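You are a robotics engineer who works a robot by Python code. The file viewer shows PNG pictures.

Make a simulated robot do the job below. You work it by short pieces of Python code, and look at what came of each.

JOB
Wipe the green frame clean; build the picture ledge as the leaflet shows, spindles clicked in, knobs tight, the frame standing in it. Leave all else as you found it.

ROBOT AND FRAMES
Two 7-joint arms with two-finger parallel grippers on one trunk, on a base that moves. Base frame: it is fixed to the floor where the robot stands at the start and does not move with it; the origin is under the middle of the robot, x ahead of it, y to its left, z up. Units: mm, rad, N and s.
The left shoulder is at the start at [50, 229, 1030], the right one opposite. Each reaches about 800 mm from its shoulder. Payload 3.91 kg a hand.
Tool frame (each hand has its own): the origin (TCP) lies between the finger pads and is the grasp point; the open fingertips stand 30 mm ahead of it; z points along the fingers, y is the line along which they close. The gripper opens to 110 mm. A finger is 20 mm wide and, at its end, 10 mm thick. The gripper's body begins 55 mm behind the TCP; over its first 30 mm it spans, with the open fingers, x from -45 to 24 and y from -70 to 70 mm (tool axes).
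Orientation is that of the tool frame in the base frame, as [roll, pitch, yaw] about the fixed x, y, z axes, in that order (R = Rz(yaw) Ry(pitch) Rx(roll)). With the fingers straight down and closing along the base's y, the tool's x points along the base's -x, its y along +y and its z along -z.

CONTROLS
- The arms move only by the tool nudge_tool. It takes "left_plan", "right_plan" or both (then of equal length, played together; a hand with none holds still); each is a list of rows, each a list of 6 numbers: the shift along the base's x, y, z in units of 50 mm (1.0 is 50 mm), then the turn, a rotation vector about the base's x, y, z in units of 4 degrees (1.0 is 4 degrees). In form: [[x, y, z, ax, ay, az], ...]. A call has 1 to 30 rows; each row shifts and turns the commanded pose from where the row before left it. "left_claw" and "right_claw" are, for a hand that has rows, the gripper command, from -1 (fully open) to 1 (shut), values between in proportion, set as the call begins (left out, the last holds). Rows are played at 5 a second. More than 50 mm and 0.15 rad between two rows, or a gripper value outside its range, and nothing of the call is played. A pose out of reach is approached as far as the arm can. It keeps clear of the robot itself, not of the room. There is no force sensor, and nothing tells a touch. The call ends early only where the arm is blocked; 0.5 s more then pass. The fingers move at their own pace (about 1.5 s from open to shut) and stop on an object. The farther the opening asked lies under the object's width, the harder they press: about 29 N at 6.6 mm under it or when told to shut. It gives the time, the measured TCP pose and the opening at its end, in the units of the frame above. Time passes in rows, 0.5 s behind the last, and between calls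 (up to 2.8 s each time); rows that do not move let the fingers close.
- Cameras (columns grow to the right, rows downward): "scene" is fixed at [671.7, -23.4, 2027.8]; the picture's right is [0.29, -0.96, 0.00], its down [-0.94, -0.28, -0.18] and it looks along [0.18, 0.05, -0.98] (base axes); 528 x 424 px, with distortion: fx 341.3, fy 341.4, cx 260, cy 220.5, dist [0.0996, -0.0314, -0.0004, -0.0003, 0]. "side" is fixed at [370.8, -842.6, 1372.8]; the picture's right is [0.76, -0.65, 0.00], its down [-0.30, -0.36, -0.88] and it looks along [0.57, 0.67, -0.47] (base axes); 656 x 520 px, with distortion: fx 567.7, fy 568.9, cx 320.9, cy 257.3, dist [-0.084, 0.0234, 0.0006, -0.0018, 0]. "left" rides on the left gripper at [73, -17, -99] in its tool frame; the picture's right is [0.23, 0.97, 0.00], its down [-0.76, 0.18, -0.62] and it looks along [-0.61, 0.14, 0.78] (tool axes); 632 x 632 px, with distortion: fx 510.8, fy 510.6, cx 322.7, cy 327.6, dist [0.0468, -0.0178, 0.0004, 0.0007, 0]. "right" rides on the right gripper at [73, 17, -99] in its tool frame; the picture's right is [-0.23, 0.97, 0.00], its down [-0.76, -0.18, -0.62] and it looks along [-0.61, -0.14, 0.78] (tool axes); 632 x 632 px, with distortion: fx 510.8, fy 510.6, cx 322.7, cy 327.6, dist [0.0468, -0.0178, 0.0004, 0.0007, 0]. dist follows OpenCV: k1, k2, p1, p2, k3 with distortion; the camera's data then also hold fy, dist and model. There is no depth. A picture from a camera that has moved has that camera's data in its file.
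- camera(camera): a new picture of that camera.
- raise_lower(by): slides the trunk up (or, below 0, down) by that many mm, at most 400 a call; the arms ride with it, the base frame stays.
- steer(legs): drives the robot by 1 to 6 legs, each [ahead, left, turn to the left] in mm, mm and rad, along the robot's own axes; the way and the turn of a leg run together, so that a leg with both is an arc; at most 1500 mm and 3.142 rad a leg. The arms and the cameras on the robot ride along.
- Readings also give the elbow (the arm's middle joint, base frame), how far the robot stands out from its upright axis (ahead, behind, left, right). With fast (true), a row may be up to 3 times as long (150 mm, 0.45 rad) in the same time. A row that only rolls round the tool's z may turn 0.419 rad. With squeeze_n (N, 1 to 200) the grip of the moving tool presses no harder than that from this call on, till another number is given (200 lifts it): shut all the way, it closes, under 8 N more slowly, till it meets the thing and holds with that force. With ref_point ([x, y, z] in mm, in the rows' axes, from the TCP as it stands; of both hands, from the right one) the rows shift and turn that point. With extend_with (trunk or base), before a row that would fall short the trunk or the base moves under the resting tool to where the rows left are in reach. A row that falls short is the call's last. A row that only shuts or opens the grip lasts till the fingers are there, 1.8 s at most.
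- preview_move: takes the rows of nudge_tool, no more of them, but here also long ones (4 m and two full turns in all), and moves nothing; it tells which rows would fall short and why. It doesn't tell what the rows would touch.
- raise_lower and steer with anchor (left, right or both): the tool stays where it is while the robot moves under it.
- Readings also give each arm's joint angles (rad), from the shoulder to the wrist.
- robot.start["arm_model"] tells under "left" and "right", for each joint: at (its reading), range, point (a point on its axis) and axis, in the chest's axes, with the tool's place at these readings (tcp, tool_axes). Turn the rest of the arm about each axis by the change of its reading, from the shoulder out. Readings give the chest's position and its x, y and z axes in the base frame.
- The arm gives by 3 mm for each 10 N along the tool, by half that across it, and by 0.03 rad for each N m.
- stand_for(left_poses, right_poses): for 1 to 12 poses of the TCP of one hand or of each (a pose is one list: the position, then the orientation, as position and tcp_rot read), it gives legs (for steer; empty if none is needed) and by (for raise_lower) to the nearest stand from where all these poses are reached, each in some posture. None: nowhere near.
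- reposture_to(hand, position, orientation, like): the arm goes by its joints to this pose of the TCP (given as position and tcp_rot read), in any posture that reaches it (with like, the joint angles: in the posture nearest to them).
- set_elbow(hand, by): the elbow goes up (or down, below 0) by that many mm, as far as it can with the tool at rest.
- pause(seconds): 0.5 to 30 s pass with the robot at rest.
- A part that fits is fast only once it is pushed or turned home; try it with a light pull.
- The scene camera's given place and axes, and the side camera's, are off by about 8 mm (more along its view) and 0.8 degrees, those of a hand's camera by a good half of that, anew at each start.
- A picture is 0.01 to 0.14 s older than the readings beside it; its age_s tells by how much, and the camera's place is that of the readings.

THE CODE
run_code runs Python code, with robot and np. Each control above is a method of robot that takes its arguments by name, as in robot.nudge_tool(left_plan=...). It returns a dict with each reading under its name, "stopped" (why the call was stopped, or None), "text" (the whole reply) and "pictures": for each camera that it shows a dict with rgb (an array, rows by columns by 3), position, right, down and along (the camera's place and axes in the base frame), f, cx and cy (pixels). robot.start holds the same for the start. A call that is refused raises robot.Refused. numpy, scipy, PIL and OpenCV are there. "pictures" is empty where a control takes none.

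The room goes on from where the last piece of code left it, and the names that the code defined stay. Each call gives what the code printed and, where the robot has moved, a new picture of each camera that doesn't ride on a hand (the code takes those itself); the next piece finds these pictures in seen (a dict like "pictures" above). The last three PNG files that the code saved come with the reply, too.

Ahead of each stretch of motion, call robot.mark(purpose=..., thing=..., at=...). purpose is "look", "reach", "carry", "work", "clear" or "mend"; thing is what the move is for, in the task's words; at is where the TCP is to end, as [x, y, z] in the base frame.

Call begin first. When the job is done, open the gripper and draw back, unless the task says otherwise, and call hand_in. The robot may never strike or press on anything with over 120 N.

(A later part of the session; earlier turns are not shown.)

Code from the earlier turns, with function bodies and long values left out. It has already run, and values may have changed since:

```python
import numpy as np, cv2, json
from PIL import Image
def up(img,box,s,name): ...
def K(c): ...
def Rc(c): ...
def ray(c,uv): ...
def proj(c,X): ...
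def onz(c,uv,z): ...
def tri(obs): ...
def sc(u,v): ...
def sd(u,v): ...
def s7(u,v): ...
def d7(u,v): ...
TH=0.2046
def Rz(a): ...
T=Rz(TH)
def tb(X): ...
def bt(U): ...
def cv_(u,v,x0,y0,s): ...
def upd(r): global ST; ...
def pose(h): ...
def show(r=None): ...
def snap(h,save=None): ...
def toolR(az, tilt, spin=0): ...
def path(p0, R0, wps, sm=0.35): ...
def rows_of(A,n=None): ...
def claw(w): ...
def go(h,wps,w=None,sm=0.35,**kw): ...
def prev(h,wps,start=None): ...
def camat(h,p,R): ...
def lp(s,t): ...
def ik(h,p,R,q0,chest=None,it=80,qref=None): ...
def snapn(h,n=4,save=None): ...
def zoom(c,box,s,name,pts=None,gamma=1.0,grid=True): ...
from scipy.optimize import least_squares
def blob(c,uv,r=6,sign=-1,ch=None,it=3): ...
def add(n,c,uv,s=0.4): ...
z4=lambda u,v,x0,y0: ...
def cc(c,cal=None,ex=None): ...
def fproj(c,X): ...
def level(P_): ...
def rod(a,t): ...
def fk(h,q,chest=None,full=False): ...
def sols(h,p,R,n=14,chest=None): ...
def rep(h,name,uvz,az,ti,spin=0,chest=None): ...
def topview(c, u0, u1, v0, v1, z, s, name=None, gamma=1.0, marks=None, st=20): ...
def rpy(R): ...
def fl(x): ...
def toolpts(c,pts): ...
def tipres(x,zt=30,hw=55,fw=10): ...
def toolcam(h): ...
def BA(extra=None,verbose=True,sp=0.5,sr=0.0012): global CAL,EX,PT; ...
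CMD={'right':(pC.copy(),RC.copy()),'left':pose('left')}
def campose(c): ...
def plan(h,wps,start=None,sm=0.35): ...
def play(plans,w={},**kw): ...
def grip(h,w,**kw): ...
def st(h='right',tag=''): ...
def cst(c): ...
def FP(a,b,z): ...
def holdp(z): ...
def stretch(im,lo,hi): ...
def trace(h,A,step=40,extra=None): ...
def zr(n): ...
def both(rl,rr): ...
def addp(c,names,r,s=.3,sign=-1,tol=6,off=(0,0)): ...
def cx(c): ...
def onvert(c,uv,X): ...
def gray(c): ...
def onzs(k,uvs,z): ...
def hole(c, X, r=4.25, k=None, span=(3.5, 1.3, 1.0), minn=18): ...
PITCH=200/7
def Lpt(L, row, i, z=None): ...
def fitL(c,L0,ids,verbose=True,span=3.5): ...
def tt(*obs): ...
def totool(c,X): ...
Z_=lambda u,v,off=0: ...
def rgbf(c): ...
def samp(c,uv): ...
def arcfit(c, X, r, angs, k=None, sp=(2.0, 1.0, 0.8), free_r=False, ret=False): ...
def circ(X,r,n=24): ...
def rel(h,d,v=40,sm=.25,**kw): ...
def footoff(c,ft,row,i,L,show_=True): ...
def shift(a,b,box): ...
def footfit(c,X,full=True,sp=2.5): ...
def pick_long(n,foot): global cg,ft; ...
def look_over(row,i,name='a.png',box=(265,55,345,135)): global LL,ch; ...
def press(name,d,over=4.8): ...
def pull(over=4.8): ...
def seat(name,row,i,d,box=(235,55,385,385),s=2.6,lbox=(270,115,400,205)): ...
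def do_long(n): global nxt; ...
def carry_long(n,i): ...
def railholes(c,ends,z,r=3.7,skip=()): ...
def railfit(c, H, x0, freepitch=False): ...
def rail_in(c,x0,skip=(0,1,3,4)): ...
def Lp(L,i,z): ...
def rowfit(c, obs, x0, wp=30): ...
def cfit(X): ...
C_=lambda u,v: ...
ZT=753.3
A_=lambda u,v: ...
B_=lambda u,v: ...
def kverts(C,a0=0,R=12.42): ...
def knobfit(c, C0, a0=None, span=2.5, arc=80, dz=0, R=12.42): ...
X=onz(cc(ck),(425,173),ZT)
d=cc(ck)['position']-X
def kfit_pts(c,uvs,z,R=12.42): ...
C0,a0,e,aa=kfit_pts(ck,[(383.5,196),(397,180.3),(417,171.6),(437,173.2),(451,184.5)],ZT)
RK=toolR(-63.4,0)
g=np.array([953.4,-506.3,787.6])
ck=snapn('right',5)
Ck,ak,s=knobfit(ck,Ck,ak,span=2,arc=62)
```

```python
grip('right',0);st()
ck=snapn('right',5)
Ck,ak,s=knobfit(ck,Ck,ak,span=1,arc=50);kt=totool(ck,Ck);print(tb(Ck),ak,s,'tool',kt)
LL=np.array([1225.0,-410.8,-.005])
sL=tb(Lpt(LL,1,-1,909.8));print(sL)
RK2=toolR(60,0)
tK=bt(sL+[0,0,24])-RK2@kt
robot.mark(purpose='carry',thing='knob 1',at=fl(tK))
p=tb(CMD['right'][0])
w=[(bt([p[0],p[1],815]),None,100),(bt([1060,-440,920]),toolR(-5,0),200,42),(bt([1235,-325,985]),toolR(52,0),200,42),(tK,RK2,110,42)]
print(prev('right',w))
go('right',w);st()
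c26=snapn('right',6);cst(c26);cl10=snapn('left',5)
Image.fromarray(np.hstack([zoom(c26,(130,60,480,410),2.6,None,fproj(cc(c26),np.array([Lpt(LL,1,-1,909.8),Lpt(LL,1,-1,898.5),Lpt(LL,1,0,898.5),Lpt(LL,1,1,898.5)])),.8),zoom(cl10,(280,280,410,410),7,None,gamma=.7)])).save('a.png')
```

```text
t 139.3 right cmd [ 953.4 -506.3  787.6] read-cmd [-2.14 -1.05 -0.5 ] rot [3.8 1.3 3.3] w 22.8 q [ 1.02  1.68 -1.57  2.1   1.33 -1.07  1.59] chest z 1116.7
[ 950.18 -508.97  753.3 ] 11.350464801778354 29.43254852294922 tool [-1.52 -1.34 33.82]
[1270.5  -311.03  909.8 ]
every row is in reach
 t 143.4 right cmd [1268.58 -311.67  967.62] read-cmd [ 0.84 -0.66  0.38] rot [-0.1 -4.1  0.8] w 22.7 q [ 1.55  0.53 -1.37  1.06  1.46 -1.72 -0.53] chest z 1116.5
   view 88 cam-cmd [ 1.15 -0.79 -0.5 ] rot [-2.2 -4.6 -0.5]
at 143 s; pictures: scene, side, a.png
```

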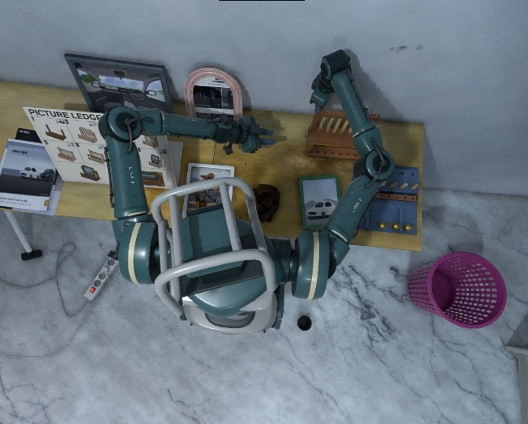

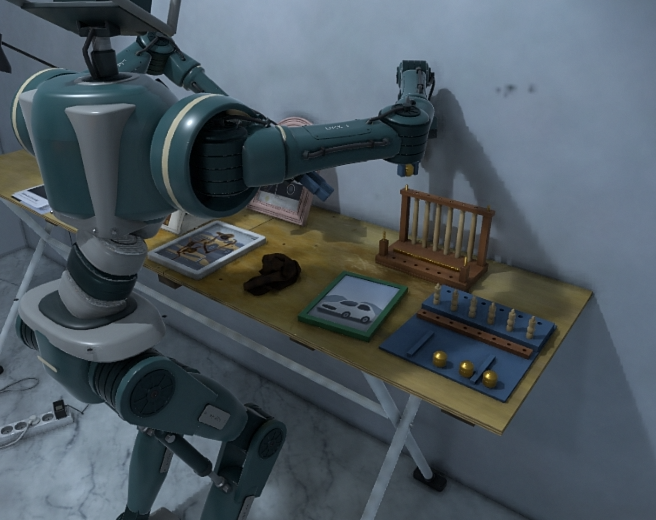

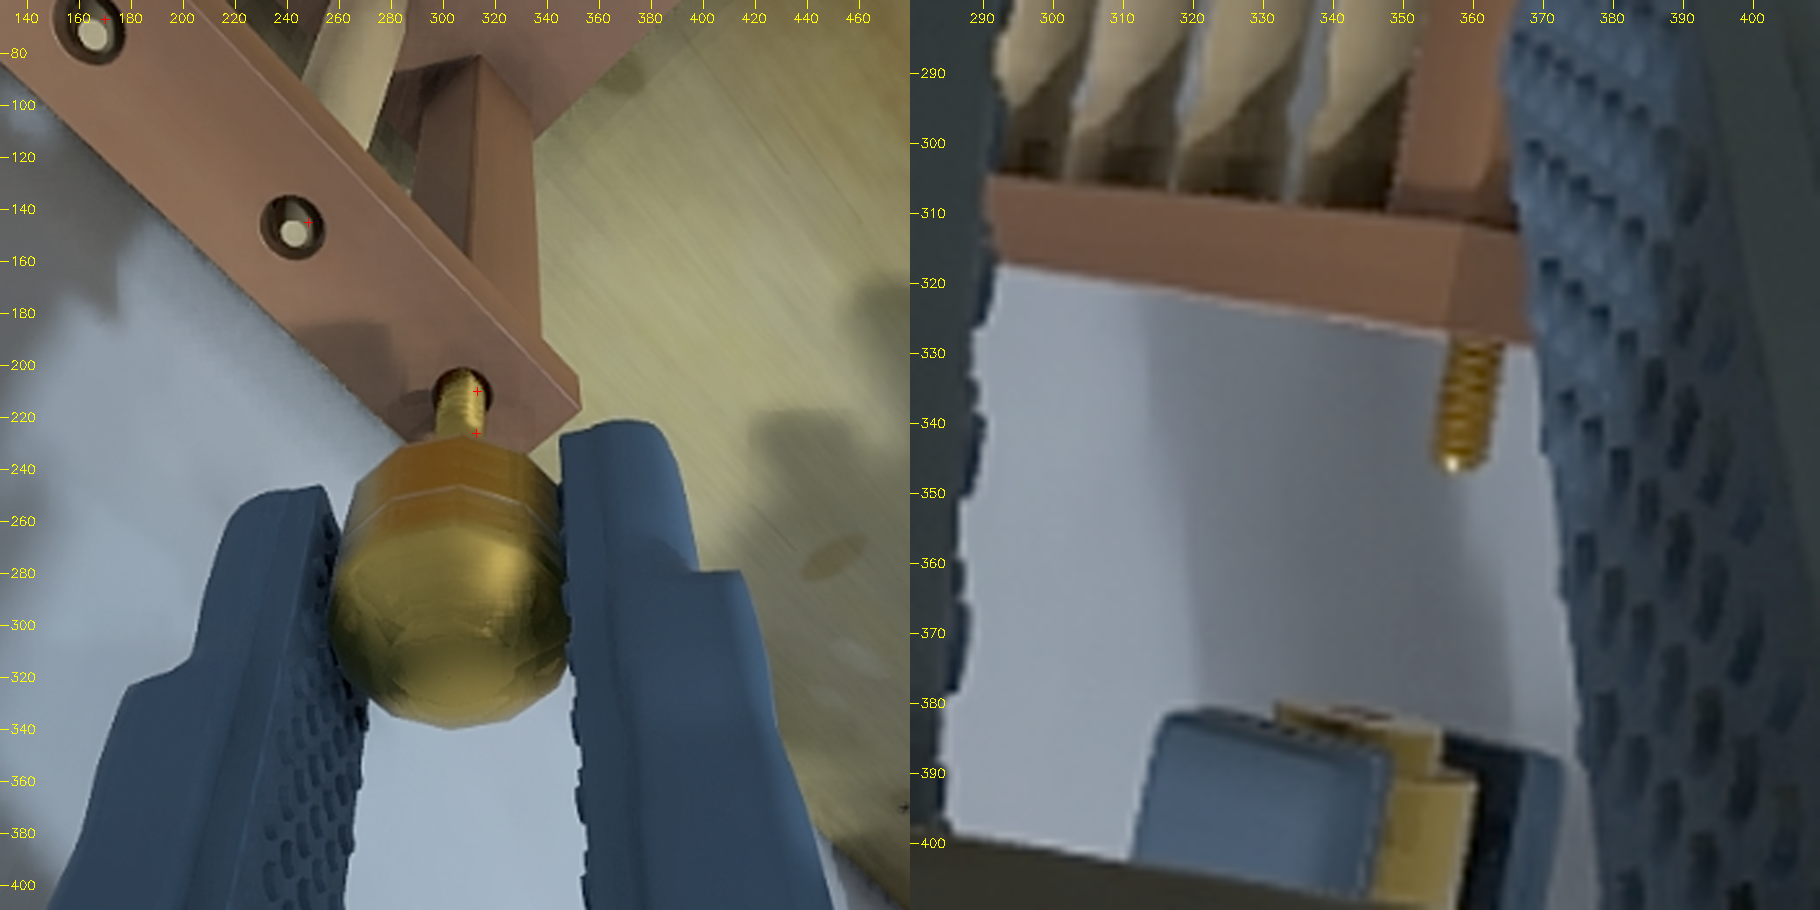

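```python
k=cc(c26);kl=cc(cl10);p,R=campose(c26)
Ck,ak,s=knobfit(c26,p+R@kt,None,span=.5,arc=50);uvK=fproj(k,Ck)[0];print('poly centre px',uvK,ak,s,totool(c26,Ck))
hh=[hole(c26,Lpt(LL,1,i,898.5)+bt([1,1,0]),3.75,span=(2.5,1,.8),minn=14) for i in(-1,0,1)]
for h in hh: print(None if h is None else (tb(h[0]),h[1:]))
a=zoom(cl10,(305,325,385,405),12,None,gamma=.7);b=zoom(c26,(270,185,350,265),12,None,fproj(k,kverts(Ck,ak)),.8)
Image.fromarray(np.hstack([a,b])).save('a.png')
def online(c,uv,X0,d):
    o,r=ray(c,uv);w=o-X0;a=d@r;t=((w@d)-a*(w@r))/(1-a*a);return X0+t*d
print('stud',tt((k,fproj(k,hh[0][0] if hh[0] else Lpt(LL,1,-1,898.5))[0]),(kl,(361.3,328.0))))
print('poly',tt((k,uvK),(kl,(342.5,388.8))))
```

```text
poly centre px [306.62 268.07] 14.360641094926901 28.493206024169922 [-1.98 -1.14 33.82]
(array([1272.37, -311.91,  898.5 ]), (np.float64(3.829588732275555), 0.025141594425919678, 25))
(array([1272.21, -340.41,  898.5 ]), (np.float64(3.7423108765652495), 0.026082158436701475, 40))
(array([1272.08, -368.91,  898.5 ]), (np.float64(3.7515513791362145), 0.019266156793648292, 40))
stud (array([1271.91, -312.3 ,  899.43]), array([0.14, 0.14]))
poly (array([1268.06, -314.87,  940.61]), array([0.53, 0.53]))
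at 143 s; pictures: a.png
```

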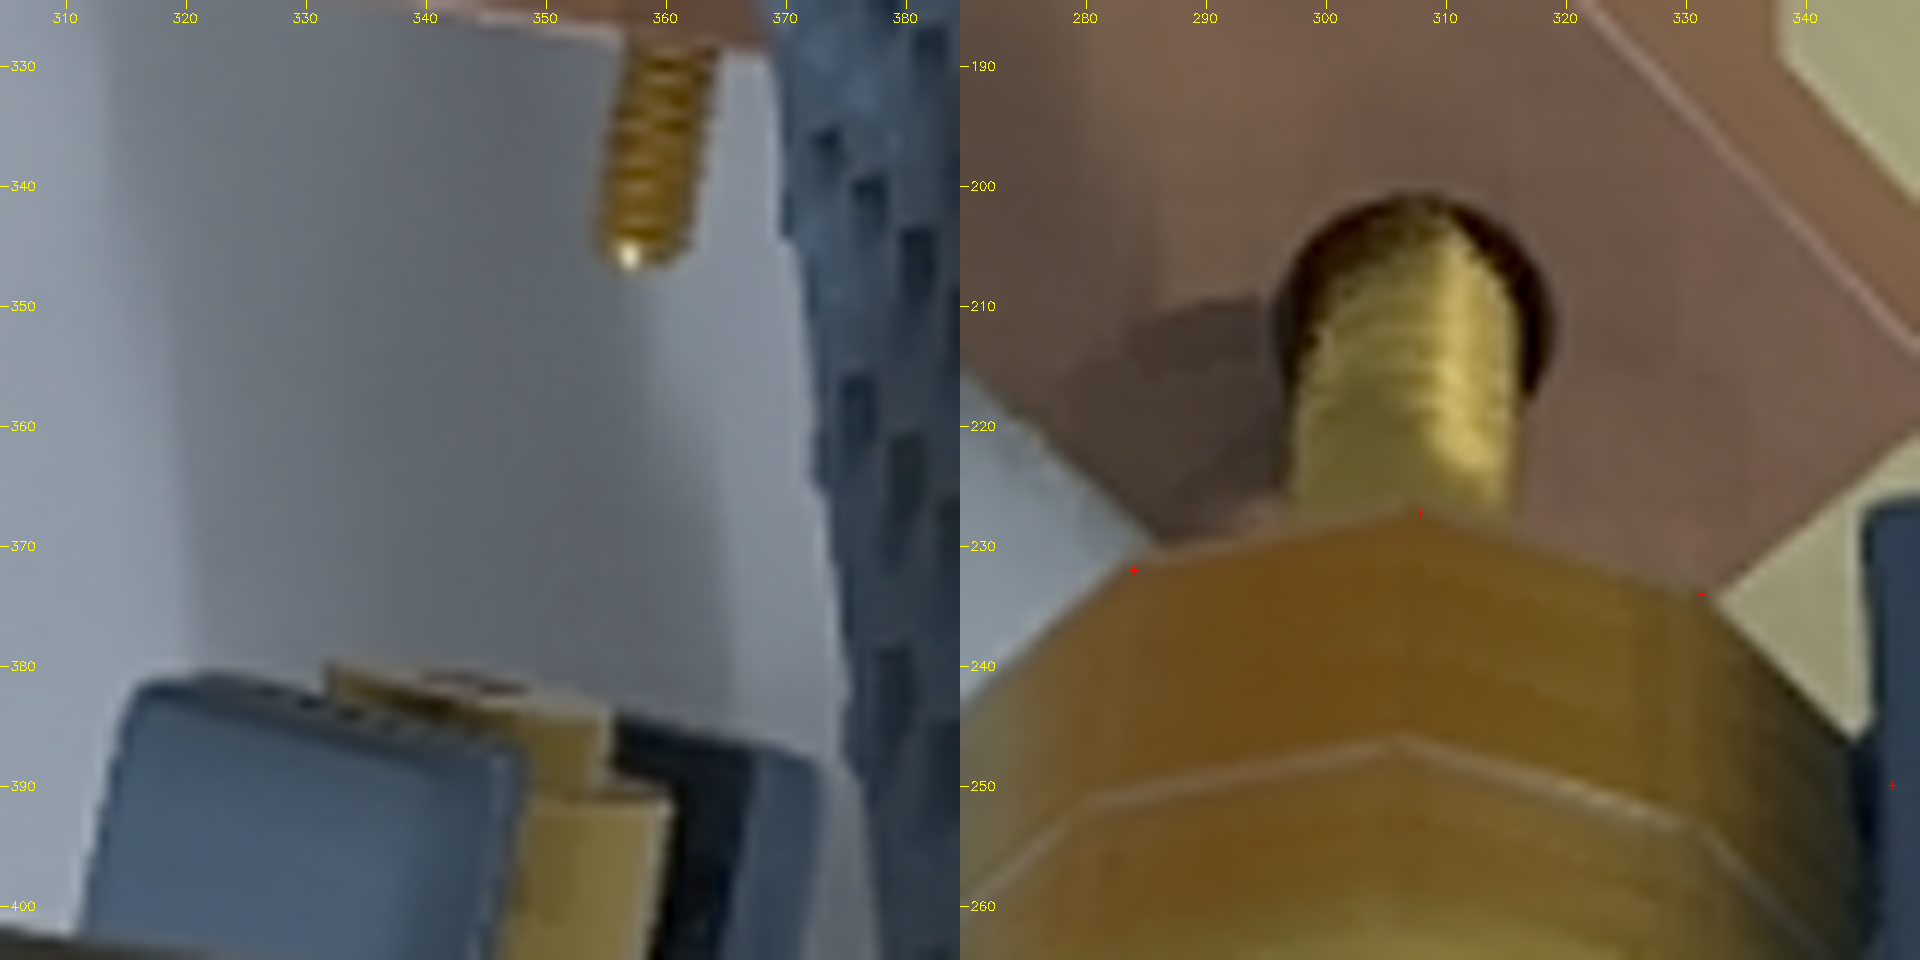

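```python
RKN=11.8;COL=4.5
kp=np.array([1.8,-.15,27.4])   # centre of the 12-gon's underside in the tool frame
p0,R0=CMD['right'];X=p0+R0@kp+bt([3.85,2.57,-22.5]);R1=toolR(118,0)
go('right',[(X-R1@kp,R1,40,42)],sm=.25);st()
c27=snapn('right',6);cst(c27);cl11=snapn('left',6)
k=cc(c27);kl=cc(cl11);p,R=campose(c27)
hh=[hole(c27,bt([1272.2,-340.4-PITCH*i,898.5]),3.75,span=(2.5,1,.8),minn=14) for i in(0,1)]
for h in hh: print(None if h is None else (tb(h[0]),h[1:]))
print('knob',tb(p+R@kp))
a=zoom(cl11,(320,310,400,390),12,None,gamma=.7);b=zoom(c27,(160,60,460,360),3.2,None,fproj(k,kverts(p+R@kp,14.4+58,RKN)),.8)
Image.fromarray(np.hstack([a,b])).save('a.png')
```

```text
t 145.7 right cmd [1270.69 -309.22  945.12] read-cmd [ 0.36 -1.2  -1.52] rot [ 2.   0.4 -5.5] w 22.7 q [ 1.49  0.52 -1.38  1.05  1.44 -1.67 -1.54] chest z 1124.1
   view 90 cam-cmd [ 0.13 -1.61 -0.89] rot [ 3.5 -1.6 -4.6]
(array([1270.93, -339.79,  898.5 ]), (np.float64(3.7929144262269663), 0.030542578750479166, 40))
(array([1270.76, -368.3 ,  898.5 ]), (np.float64(3.7973432671074914), 0.013053030897136608, 27))
knob [1271.83 -312.25  916.82]
at 146 s; pictures: scene, side, a.png
```

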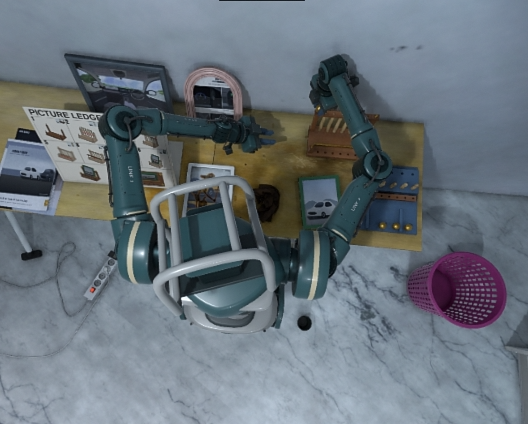

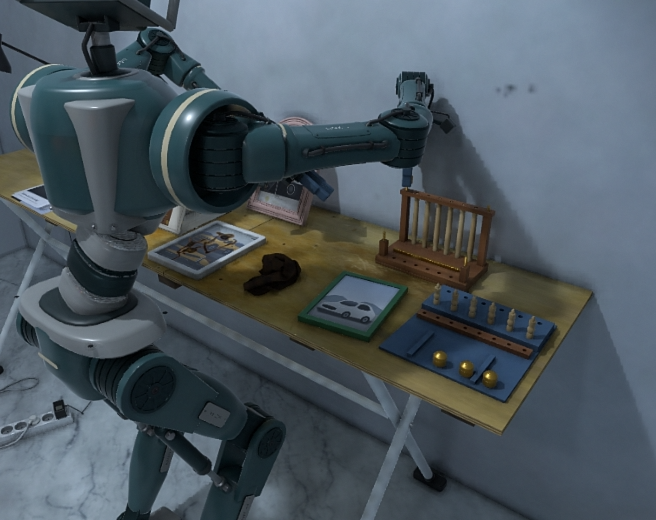

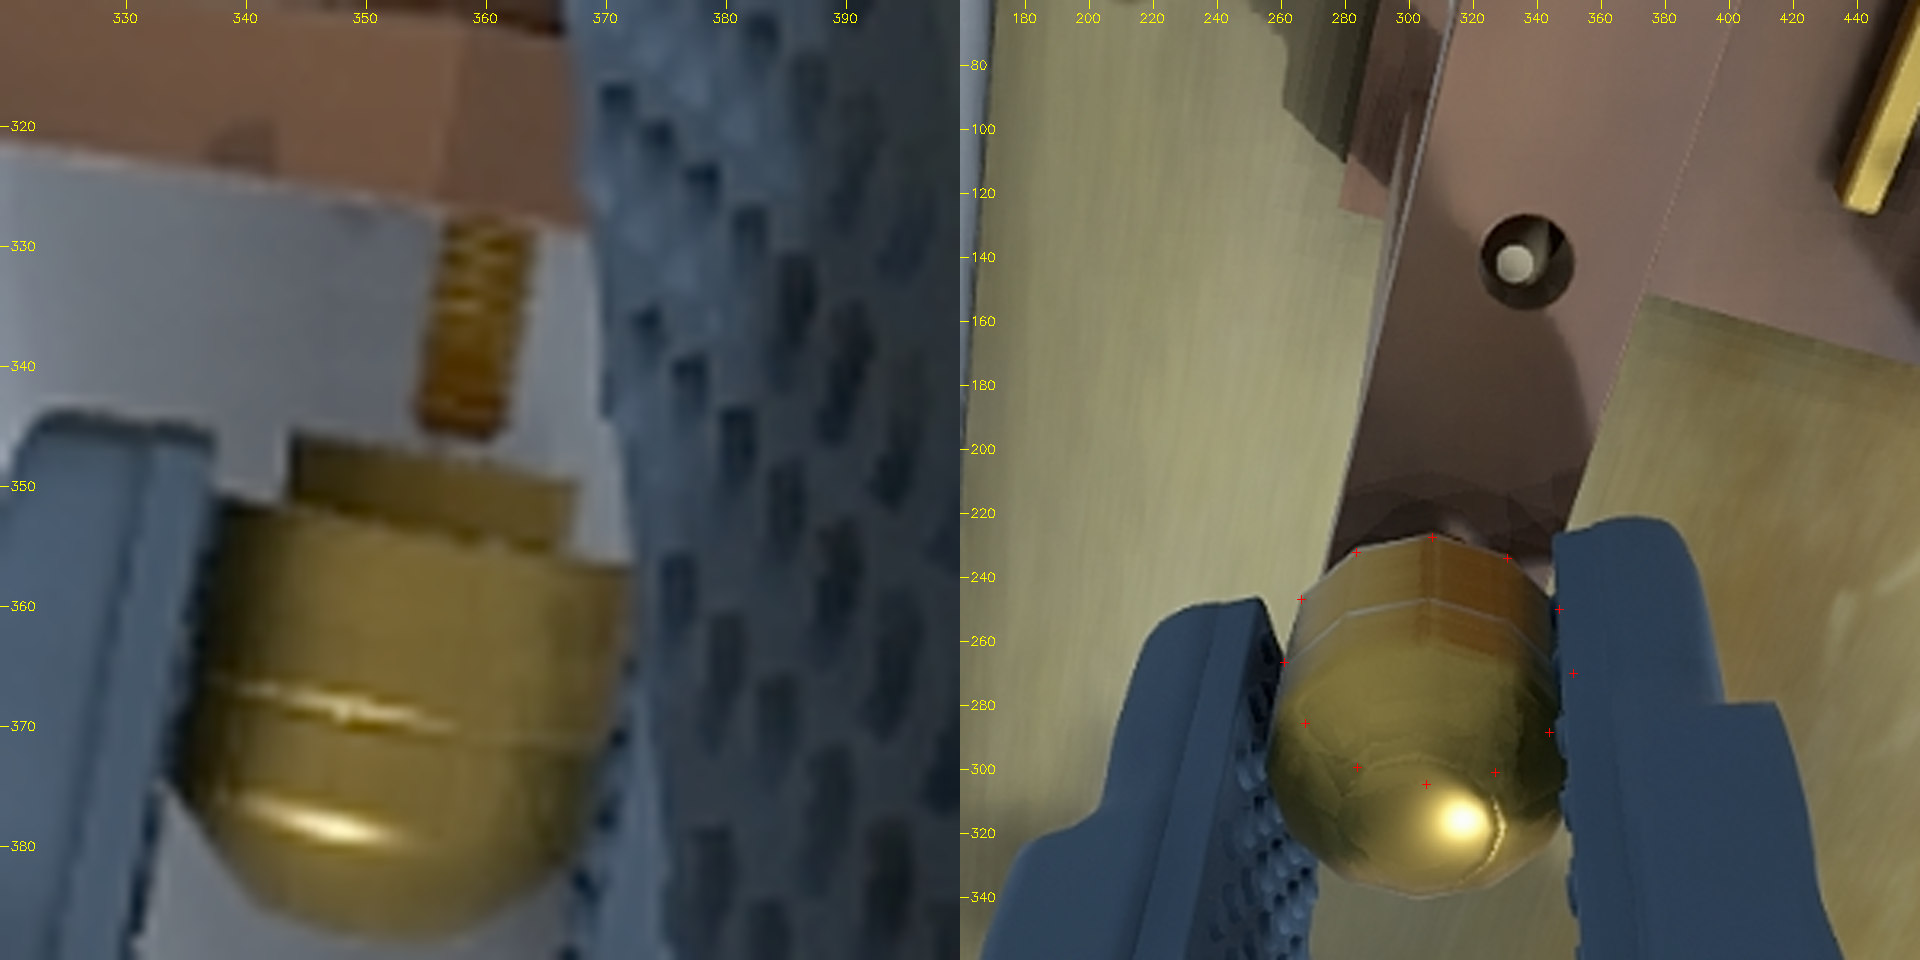

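```python
p0,R0=CMD['right']
robot.mark(purpose='work',thing='knob 1 (screw onto back left stud)',at=fl(p0+bt([.5,1.4,-12])))
go('right',[(p0+bt([.55,1.4,-.1]),None,5),(p0+bt([.55,1.4,-6]),None,10)],sm=.2);st()
def kview(name='a.png',lb=(320,305,400,385),rb=(160,60,460,360)):
    c=snapn('right',4);cst(c);l=snapn('left',5)
    Image.fromarray(np.hstack([zoom(l,lb,11,None,gamma=.7),zoom(c,rb,880/(rb[3]-rb[1]),None,None,.8)[:880]])).save(name);return c,l
c28,cl12=kview()
```

```text
t 147.2 right cmd [1271.24 -307.82  939.12] read-cmd [-0.14  0.14 -1.82] rot [ 2.   0.4 -3.5] w 22.7 q [ 1.48  0.52 -1.38  1.05  1.43 -1.66 -1.54] chest z 1124.1
   view 92 cam-cmd [-0.46 -1.02 -1.59] rot [ 2.5 -2.9 -4.9]
at 147 s; pictures: scene, side, a.png
```

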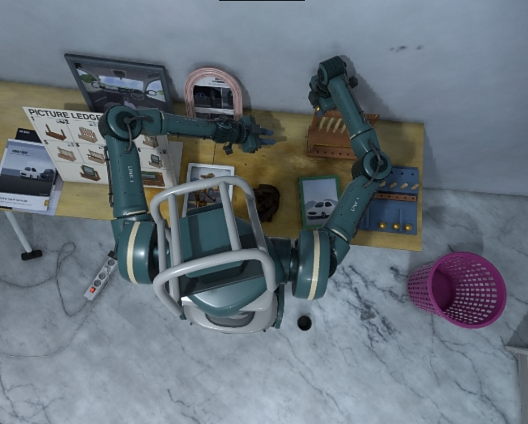

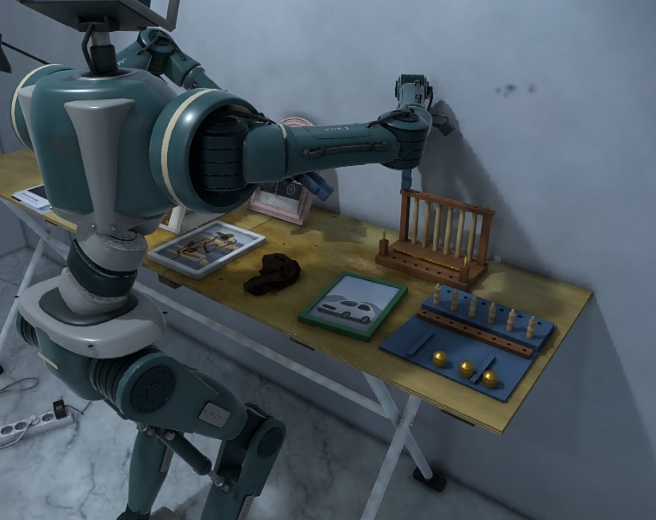

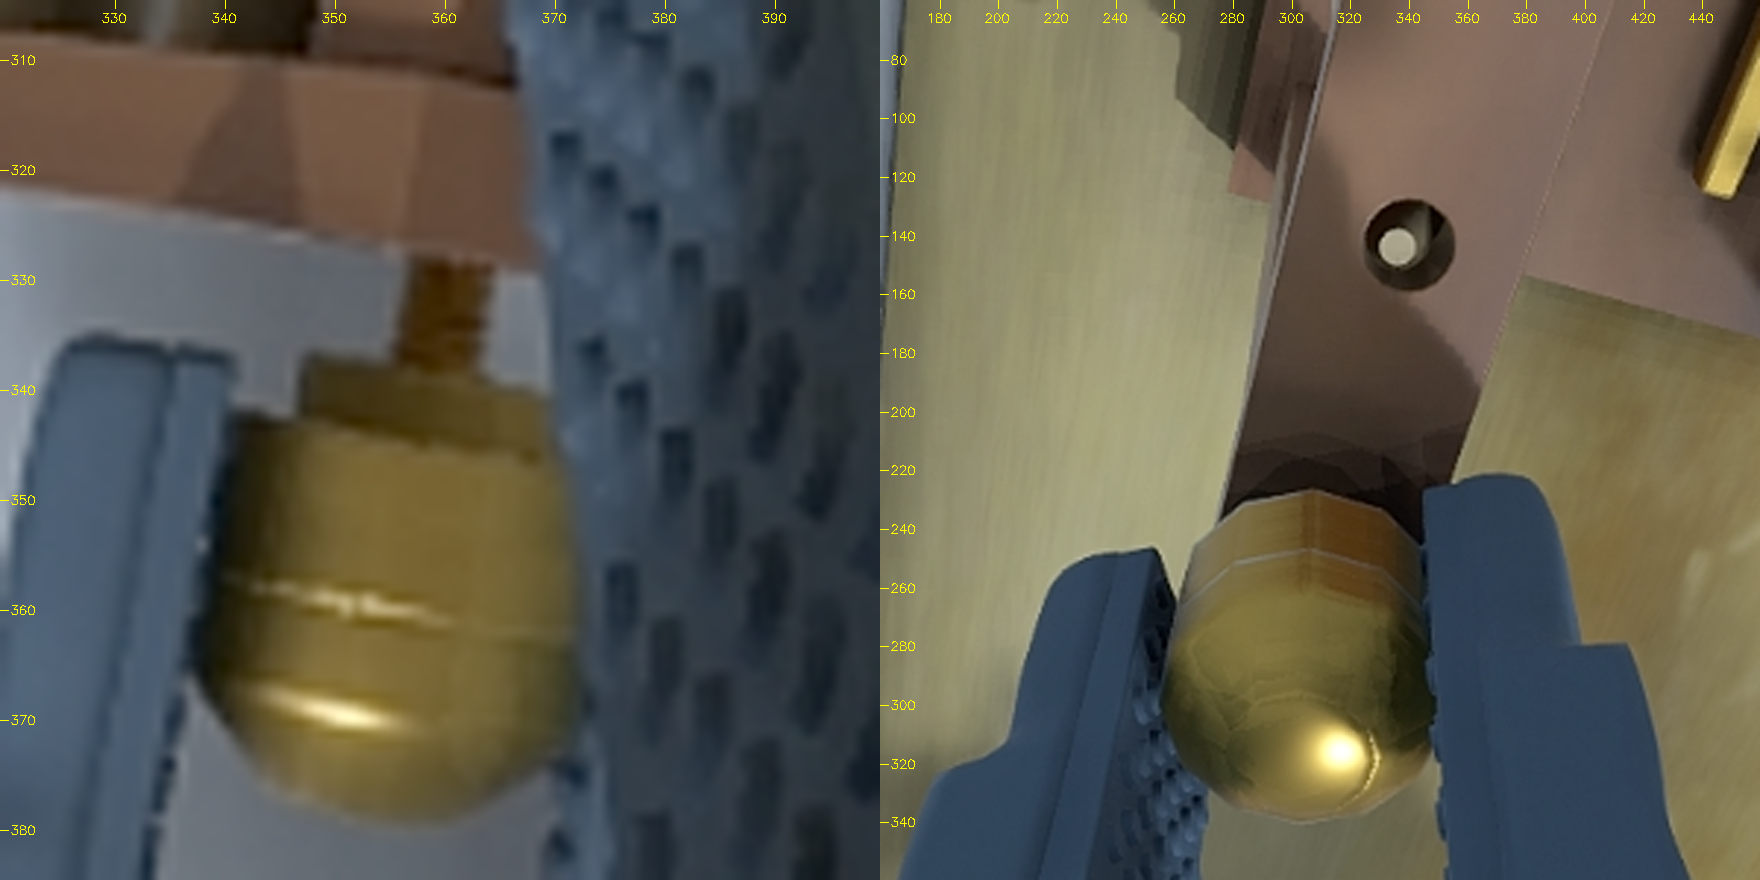

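```python
rel('right',[0,0,-4.5],10,sm=.2);st()
c29,cl13=kview()
```

```text
t 148.1 right cmd [1271.24 -307.82  934.62] read-cmd [-1.12 -0.67  0.08] rot [ 2.5 -0.5 -3.5] w 22.7 q [ 1.48  0.52 -1.38  1.05  1.43 -1.66 -1.54] chest z 1124.2
   view 94 cam-cmd [-0.05 -0.56  0.36] rot [ 1.8 -3.  -4.6]
at 148 s; pictures: scene, side, a.png
```

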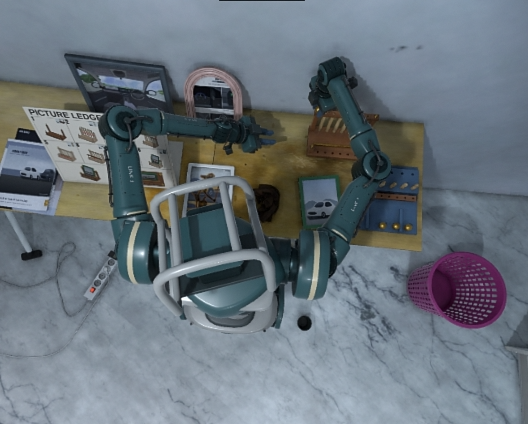

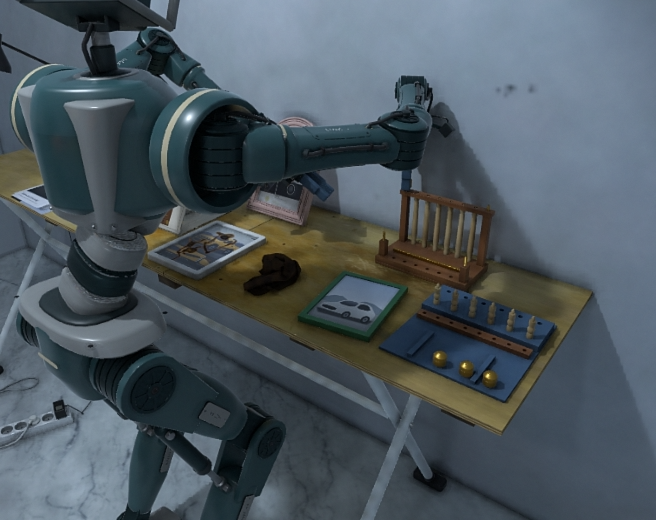

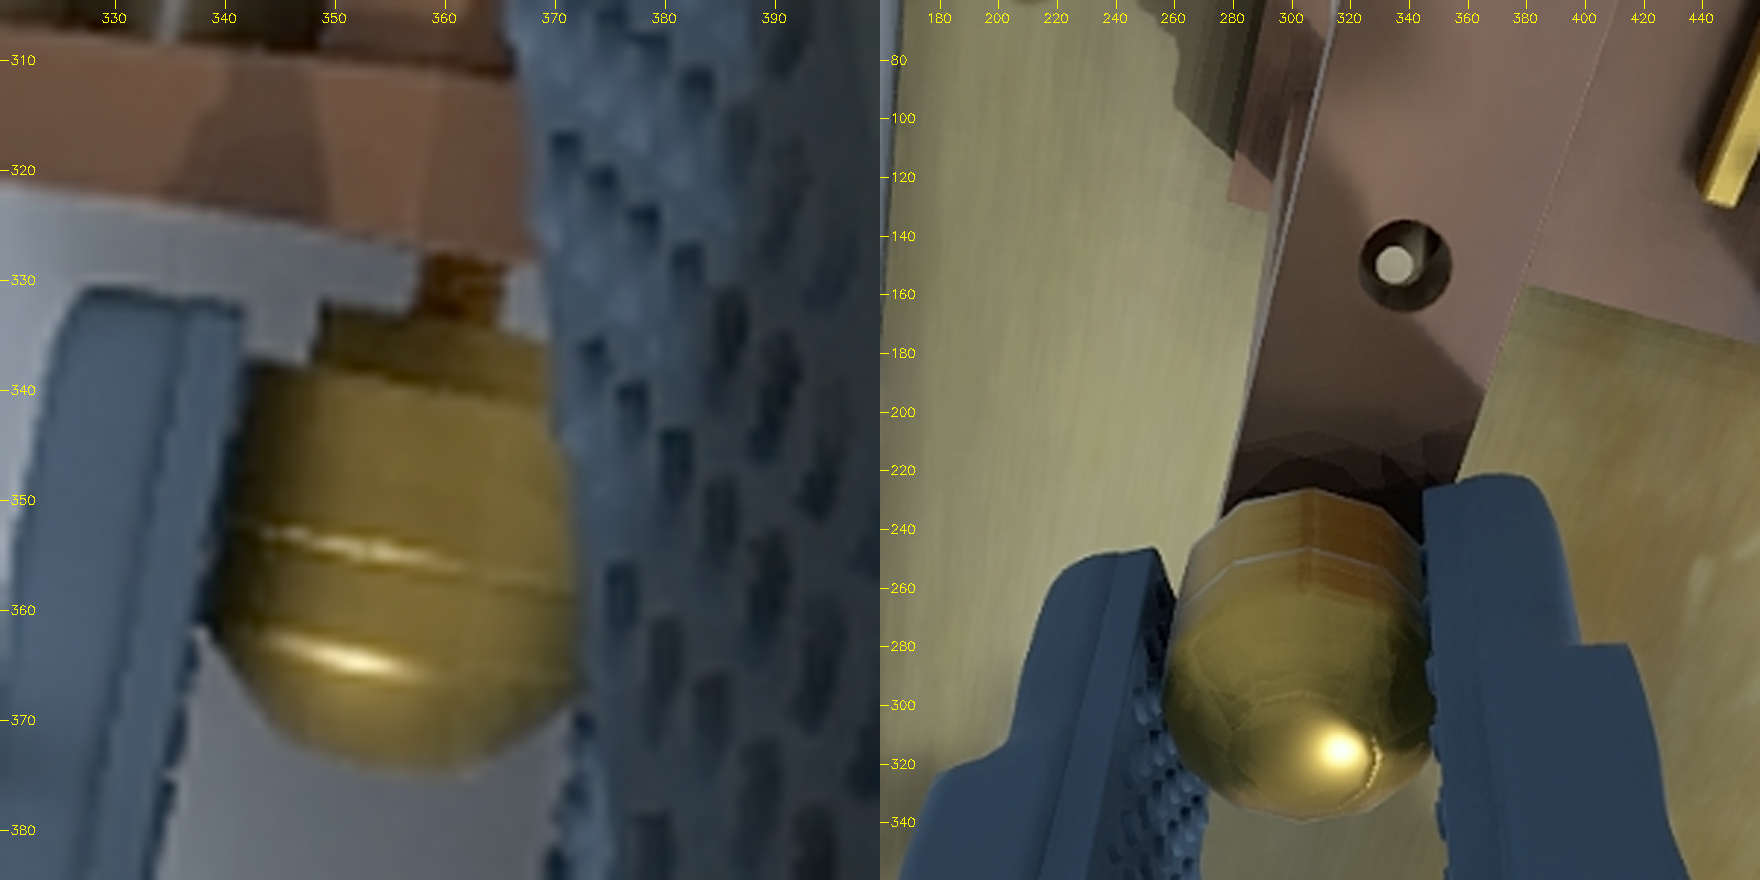

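```python
def azof(R): x=T.T@R[:,0];return np.degrees(np.arctan2(-x[1],-x[0]))
def turn(deg,dz,e,rate=42,**kw):
    # turn about the upright axis through tool point e; deg<0 is clockwise from above
    p0,R0=CMD['right'];X=p0+R0@e;n=max(1,int(np.ceil(abs(deg)/15)));w=[]
    for i in range(1,n+1):
        R=Rz(np.radians(deg*i/n))@R0;w.append((X+[0,0,dz*i/n]-R@e,R,100,rate))
    return go('right',w,sm=.2,**kw)
turn(-90,-.8,kp);st();print(azof(CMD['right'][1]))
c30,cl14=kview()
print('stud/post shift',shift(cl13,cl14,(330,285,365,322)),'table',shift(cl13,cl14,(440,120,475,145)),'deck',shift(cl13,cl14,(225,10,290,90)))
```

```text
t 150.8 right cmd [1273.73 -308.36  933.82] read-cmd [ 0.17 -0.1   0.98] rot [-3.2 -1.7  3.3] w 22.7 q [ 1.44  0.5  -1.29  1.04  1.36 -1.69  0.01] chest z 1124.7
27.99999999999993
   view 96 cam-cmd [-1.14 -0.22  1.05] rot [-6.5 -1.2  4.1]
stud/post shift [-0.06 -0.29] table [-0.24  0.01] deck [-0.06  0.04]
at 151 s; pictures: scene, side, a.png
```

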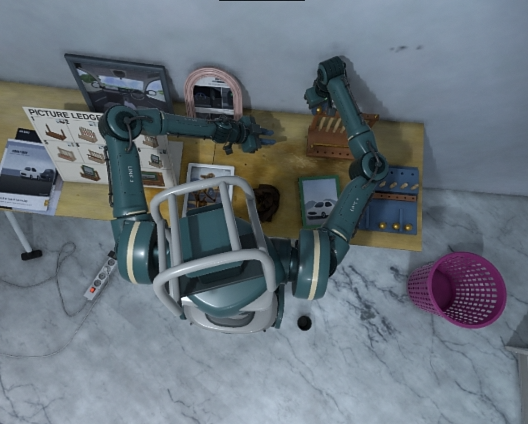

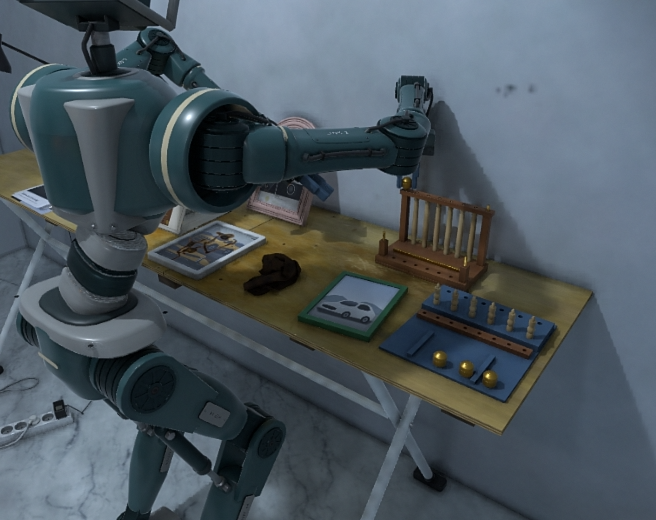

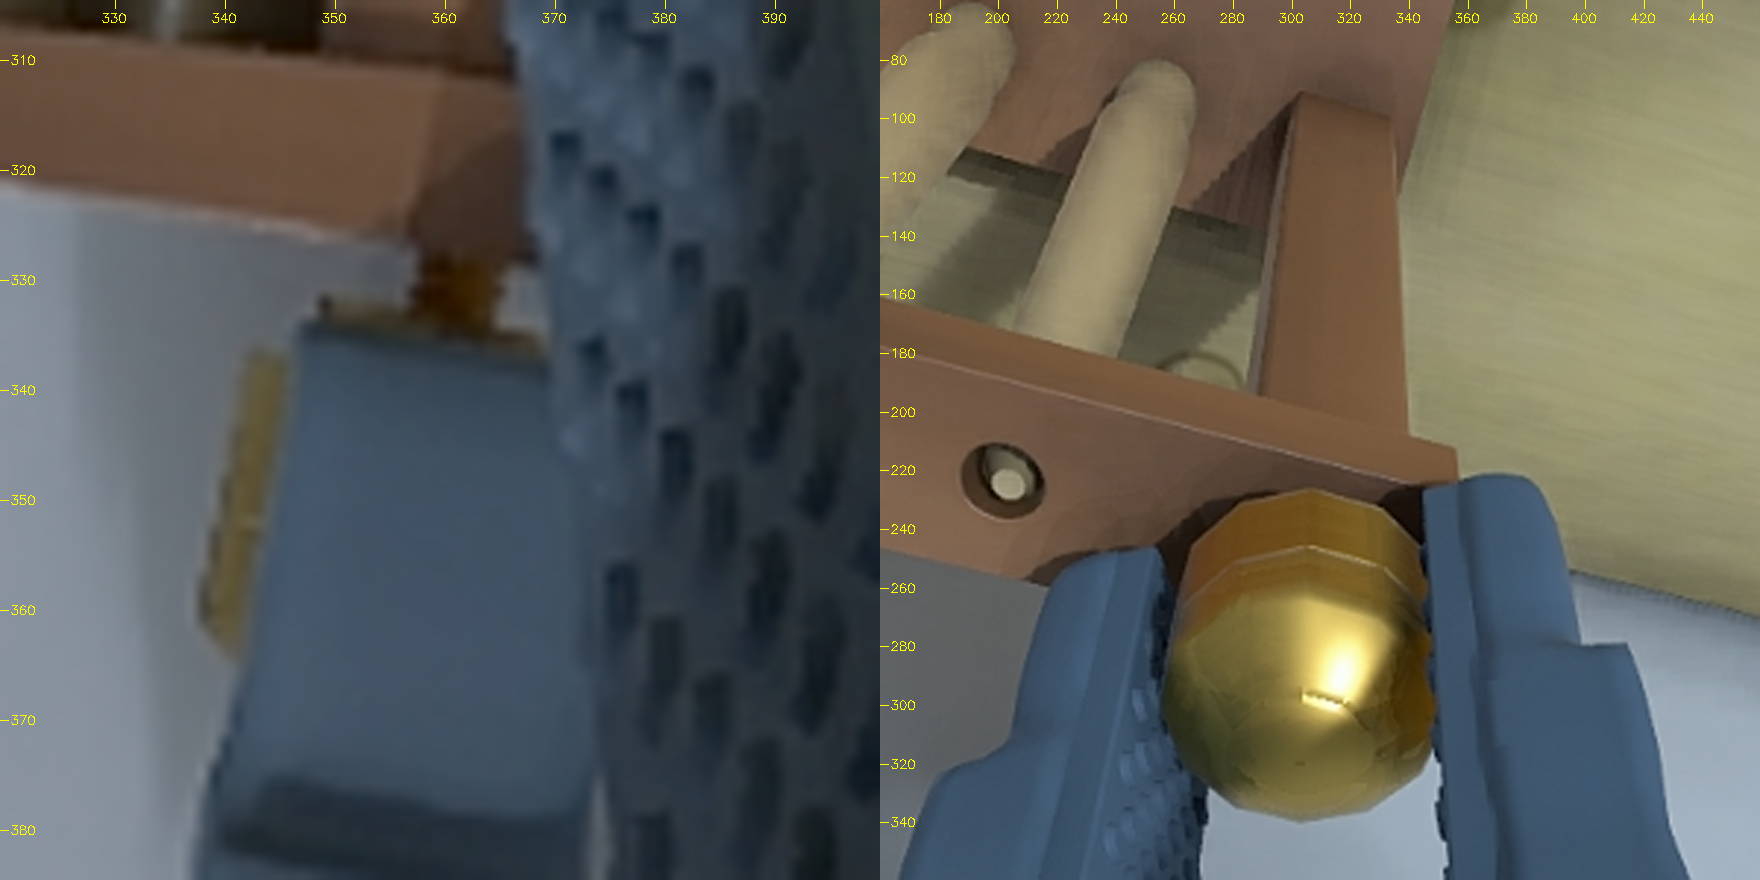

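```python
turn(-125,0,kp);st();print(azof(CMD['right'][1]))
c31,cl15=kview()
print('stud/post shift',shift(cl13,cl15,(330,285,365,322)),'table',shift(cl13,cl15,(440,120,475,145)),'deck',shift(cl13,cl15,(225,10,290,90)))
Image.fromarray(np.hstack([zoom(l,(335,318,372,352),16,None,gamma=.6) for l in(cl13,cl14,cl15)])).save('b.png')
```

```text
t 154.5 right cmd [1272.14 -311.14  933.82] read-cmd [ 0.74 -0.27  0.88] rot [-0.3  5.7  1.8] w 22.7 q [ 1.4   0.5  -1.2   1.04  1.29 -1.74  2.18] chest z 1124.2
-97.00000000000007
   view 98 cam-cmd [-0.47 -0.12  0.94] rot [-0.   5.9 -0.4]
stud/post shift [ 0.57 -0.01] table [ 0.11 -0.02] deck [0.48 0.15]
at 155 s; pictures: scene, side, a.png, b.png
```

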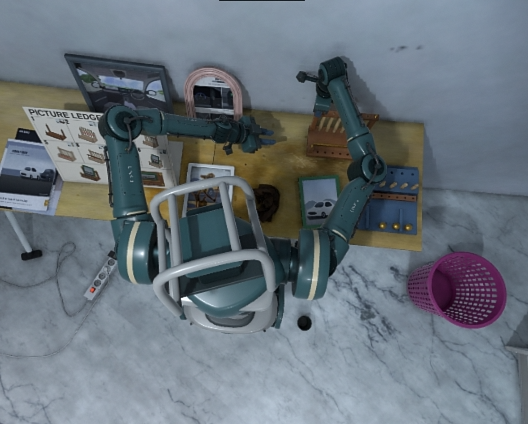

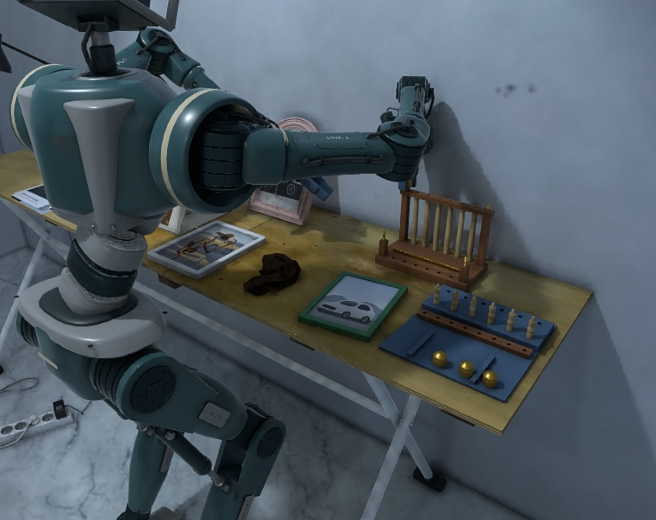

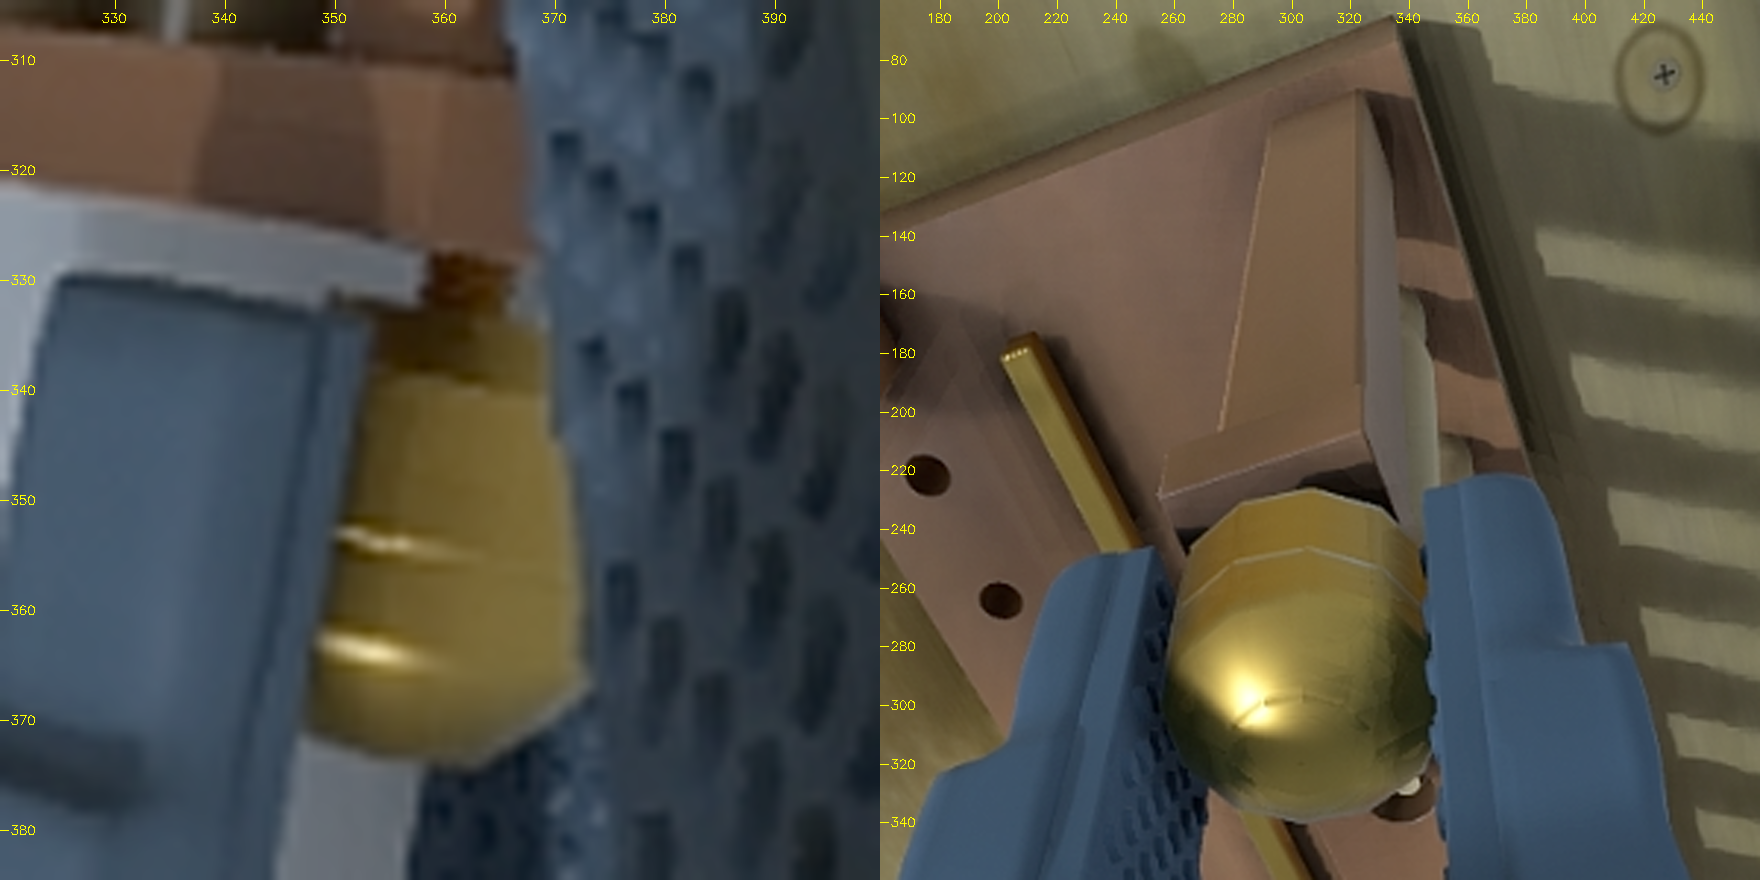

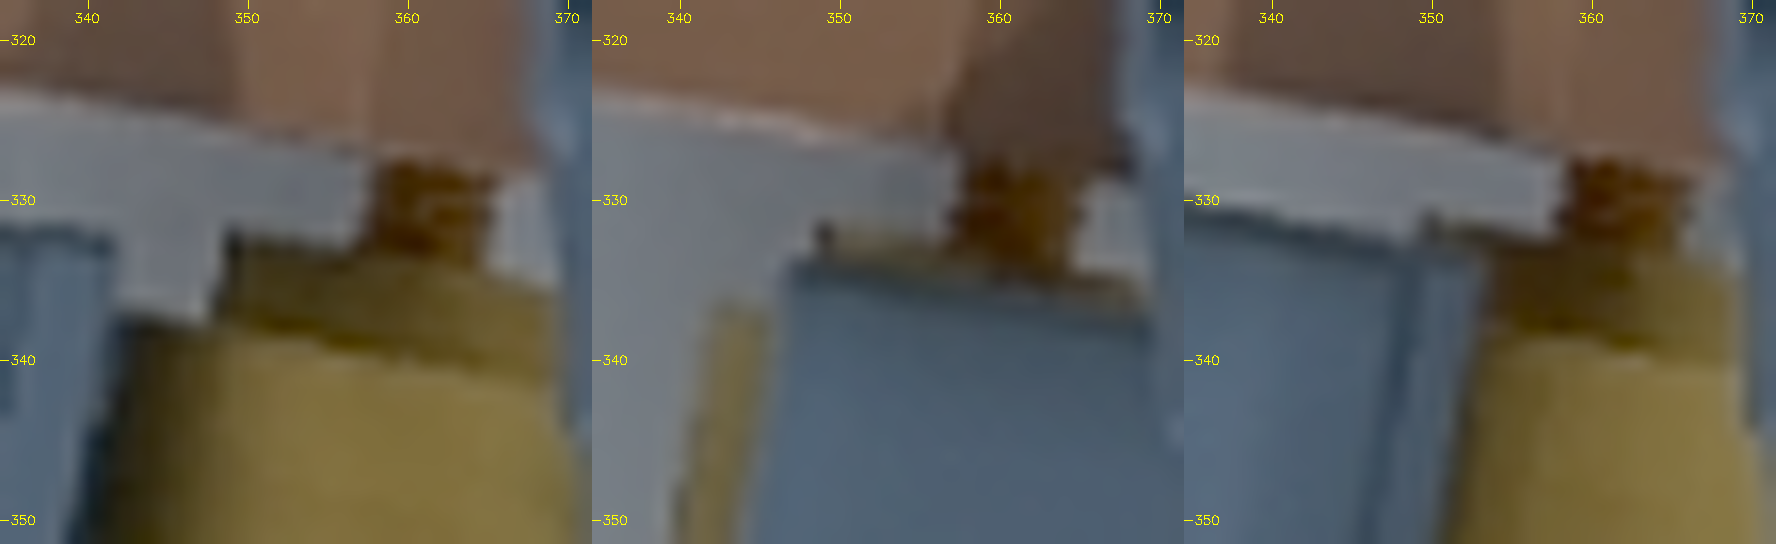

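```python
def rollrows(deg):
    a=abs(deg);n=max(2,int(np.ceil((a+22)/23.5)));w=np.ones(n);w[0]=w[-1]=.5
    while (w/w.sum()*a).max()>23.7: n+=1;w=np.ones(n);w[0]=w[-1]=.5
    return [[0.,0.,0.,0.,0.,float(np.sign(deg)*x/4)] for x in w/w.sum()*a]
def wind(deg,shift_=None):
    pre=zr(2) if shift_ is None else [[0.]*6,fl(np.array(shift_)/50)+[0.]*3]
    return play({'right':pre+rollrows(deg)},{'right':32})
def stroke(deg,dz=-.6):
    return play({'right':[[0.]*6,[0.]*6,[0,0,dz/50,0,0,0]]+rollrows(-deg)},{'right':0})
p0,R0=CMD['right'];e=R0@kp;e[2]=1.6
wind(210,e);st();ca=snapn('right',3);la=snapn('left',5)
stroke(210);st();print(azof(CMD['right'][1]))
c32,cl16=kview()
print('stud/post shift',shift(cl13,cl16,(330,285,365,322)),'table',shift(cl13,cl16,(440,120,475,145)),'deck',shift(cl13,cl16,(225,10,290,90)))
Image.fromarray(np.hstack([zoom(l,(335,318,372,352),16,None,gamma=.6) for l in(cl15,la,cl16)])).save('b.png')
```

```text
t 157.7 right cmd [1272.21 -309.34  935.42] read-cmd [-0.18 -1.7  -0.42] rot [ 1.4  4.5 -1.2] w 31.4 q [ 1.48  0.51 -1.37  1.03  1.43 -1.66 -1.47] chest z 1124.5
 t 161.0 right cmd [1272.21 -309.34  934.82] read-cmd [ 0.03 -0.21 -0.92] rot [-1.9  0.8  0.8] w 22.7 q [ 1.4   0.49 -1.21  1.04  1.29 -1.73  2.19] chest z 1124.0
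-97.00000000000009
   view 102 cam-cmd [-1.35  0.93 -0.22] rot [-0.7  5.5  0.5]
stud/post shift [0.39 0.31] table [-0.2   0.19] deck [0.53 0.34]
at 161 s; pictures: scene, side, a.png, b.png
```

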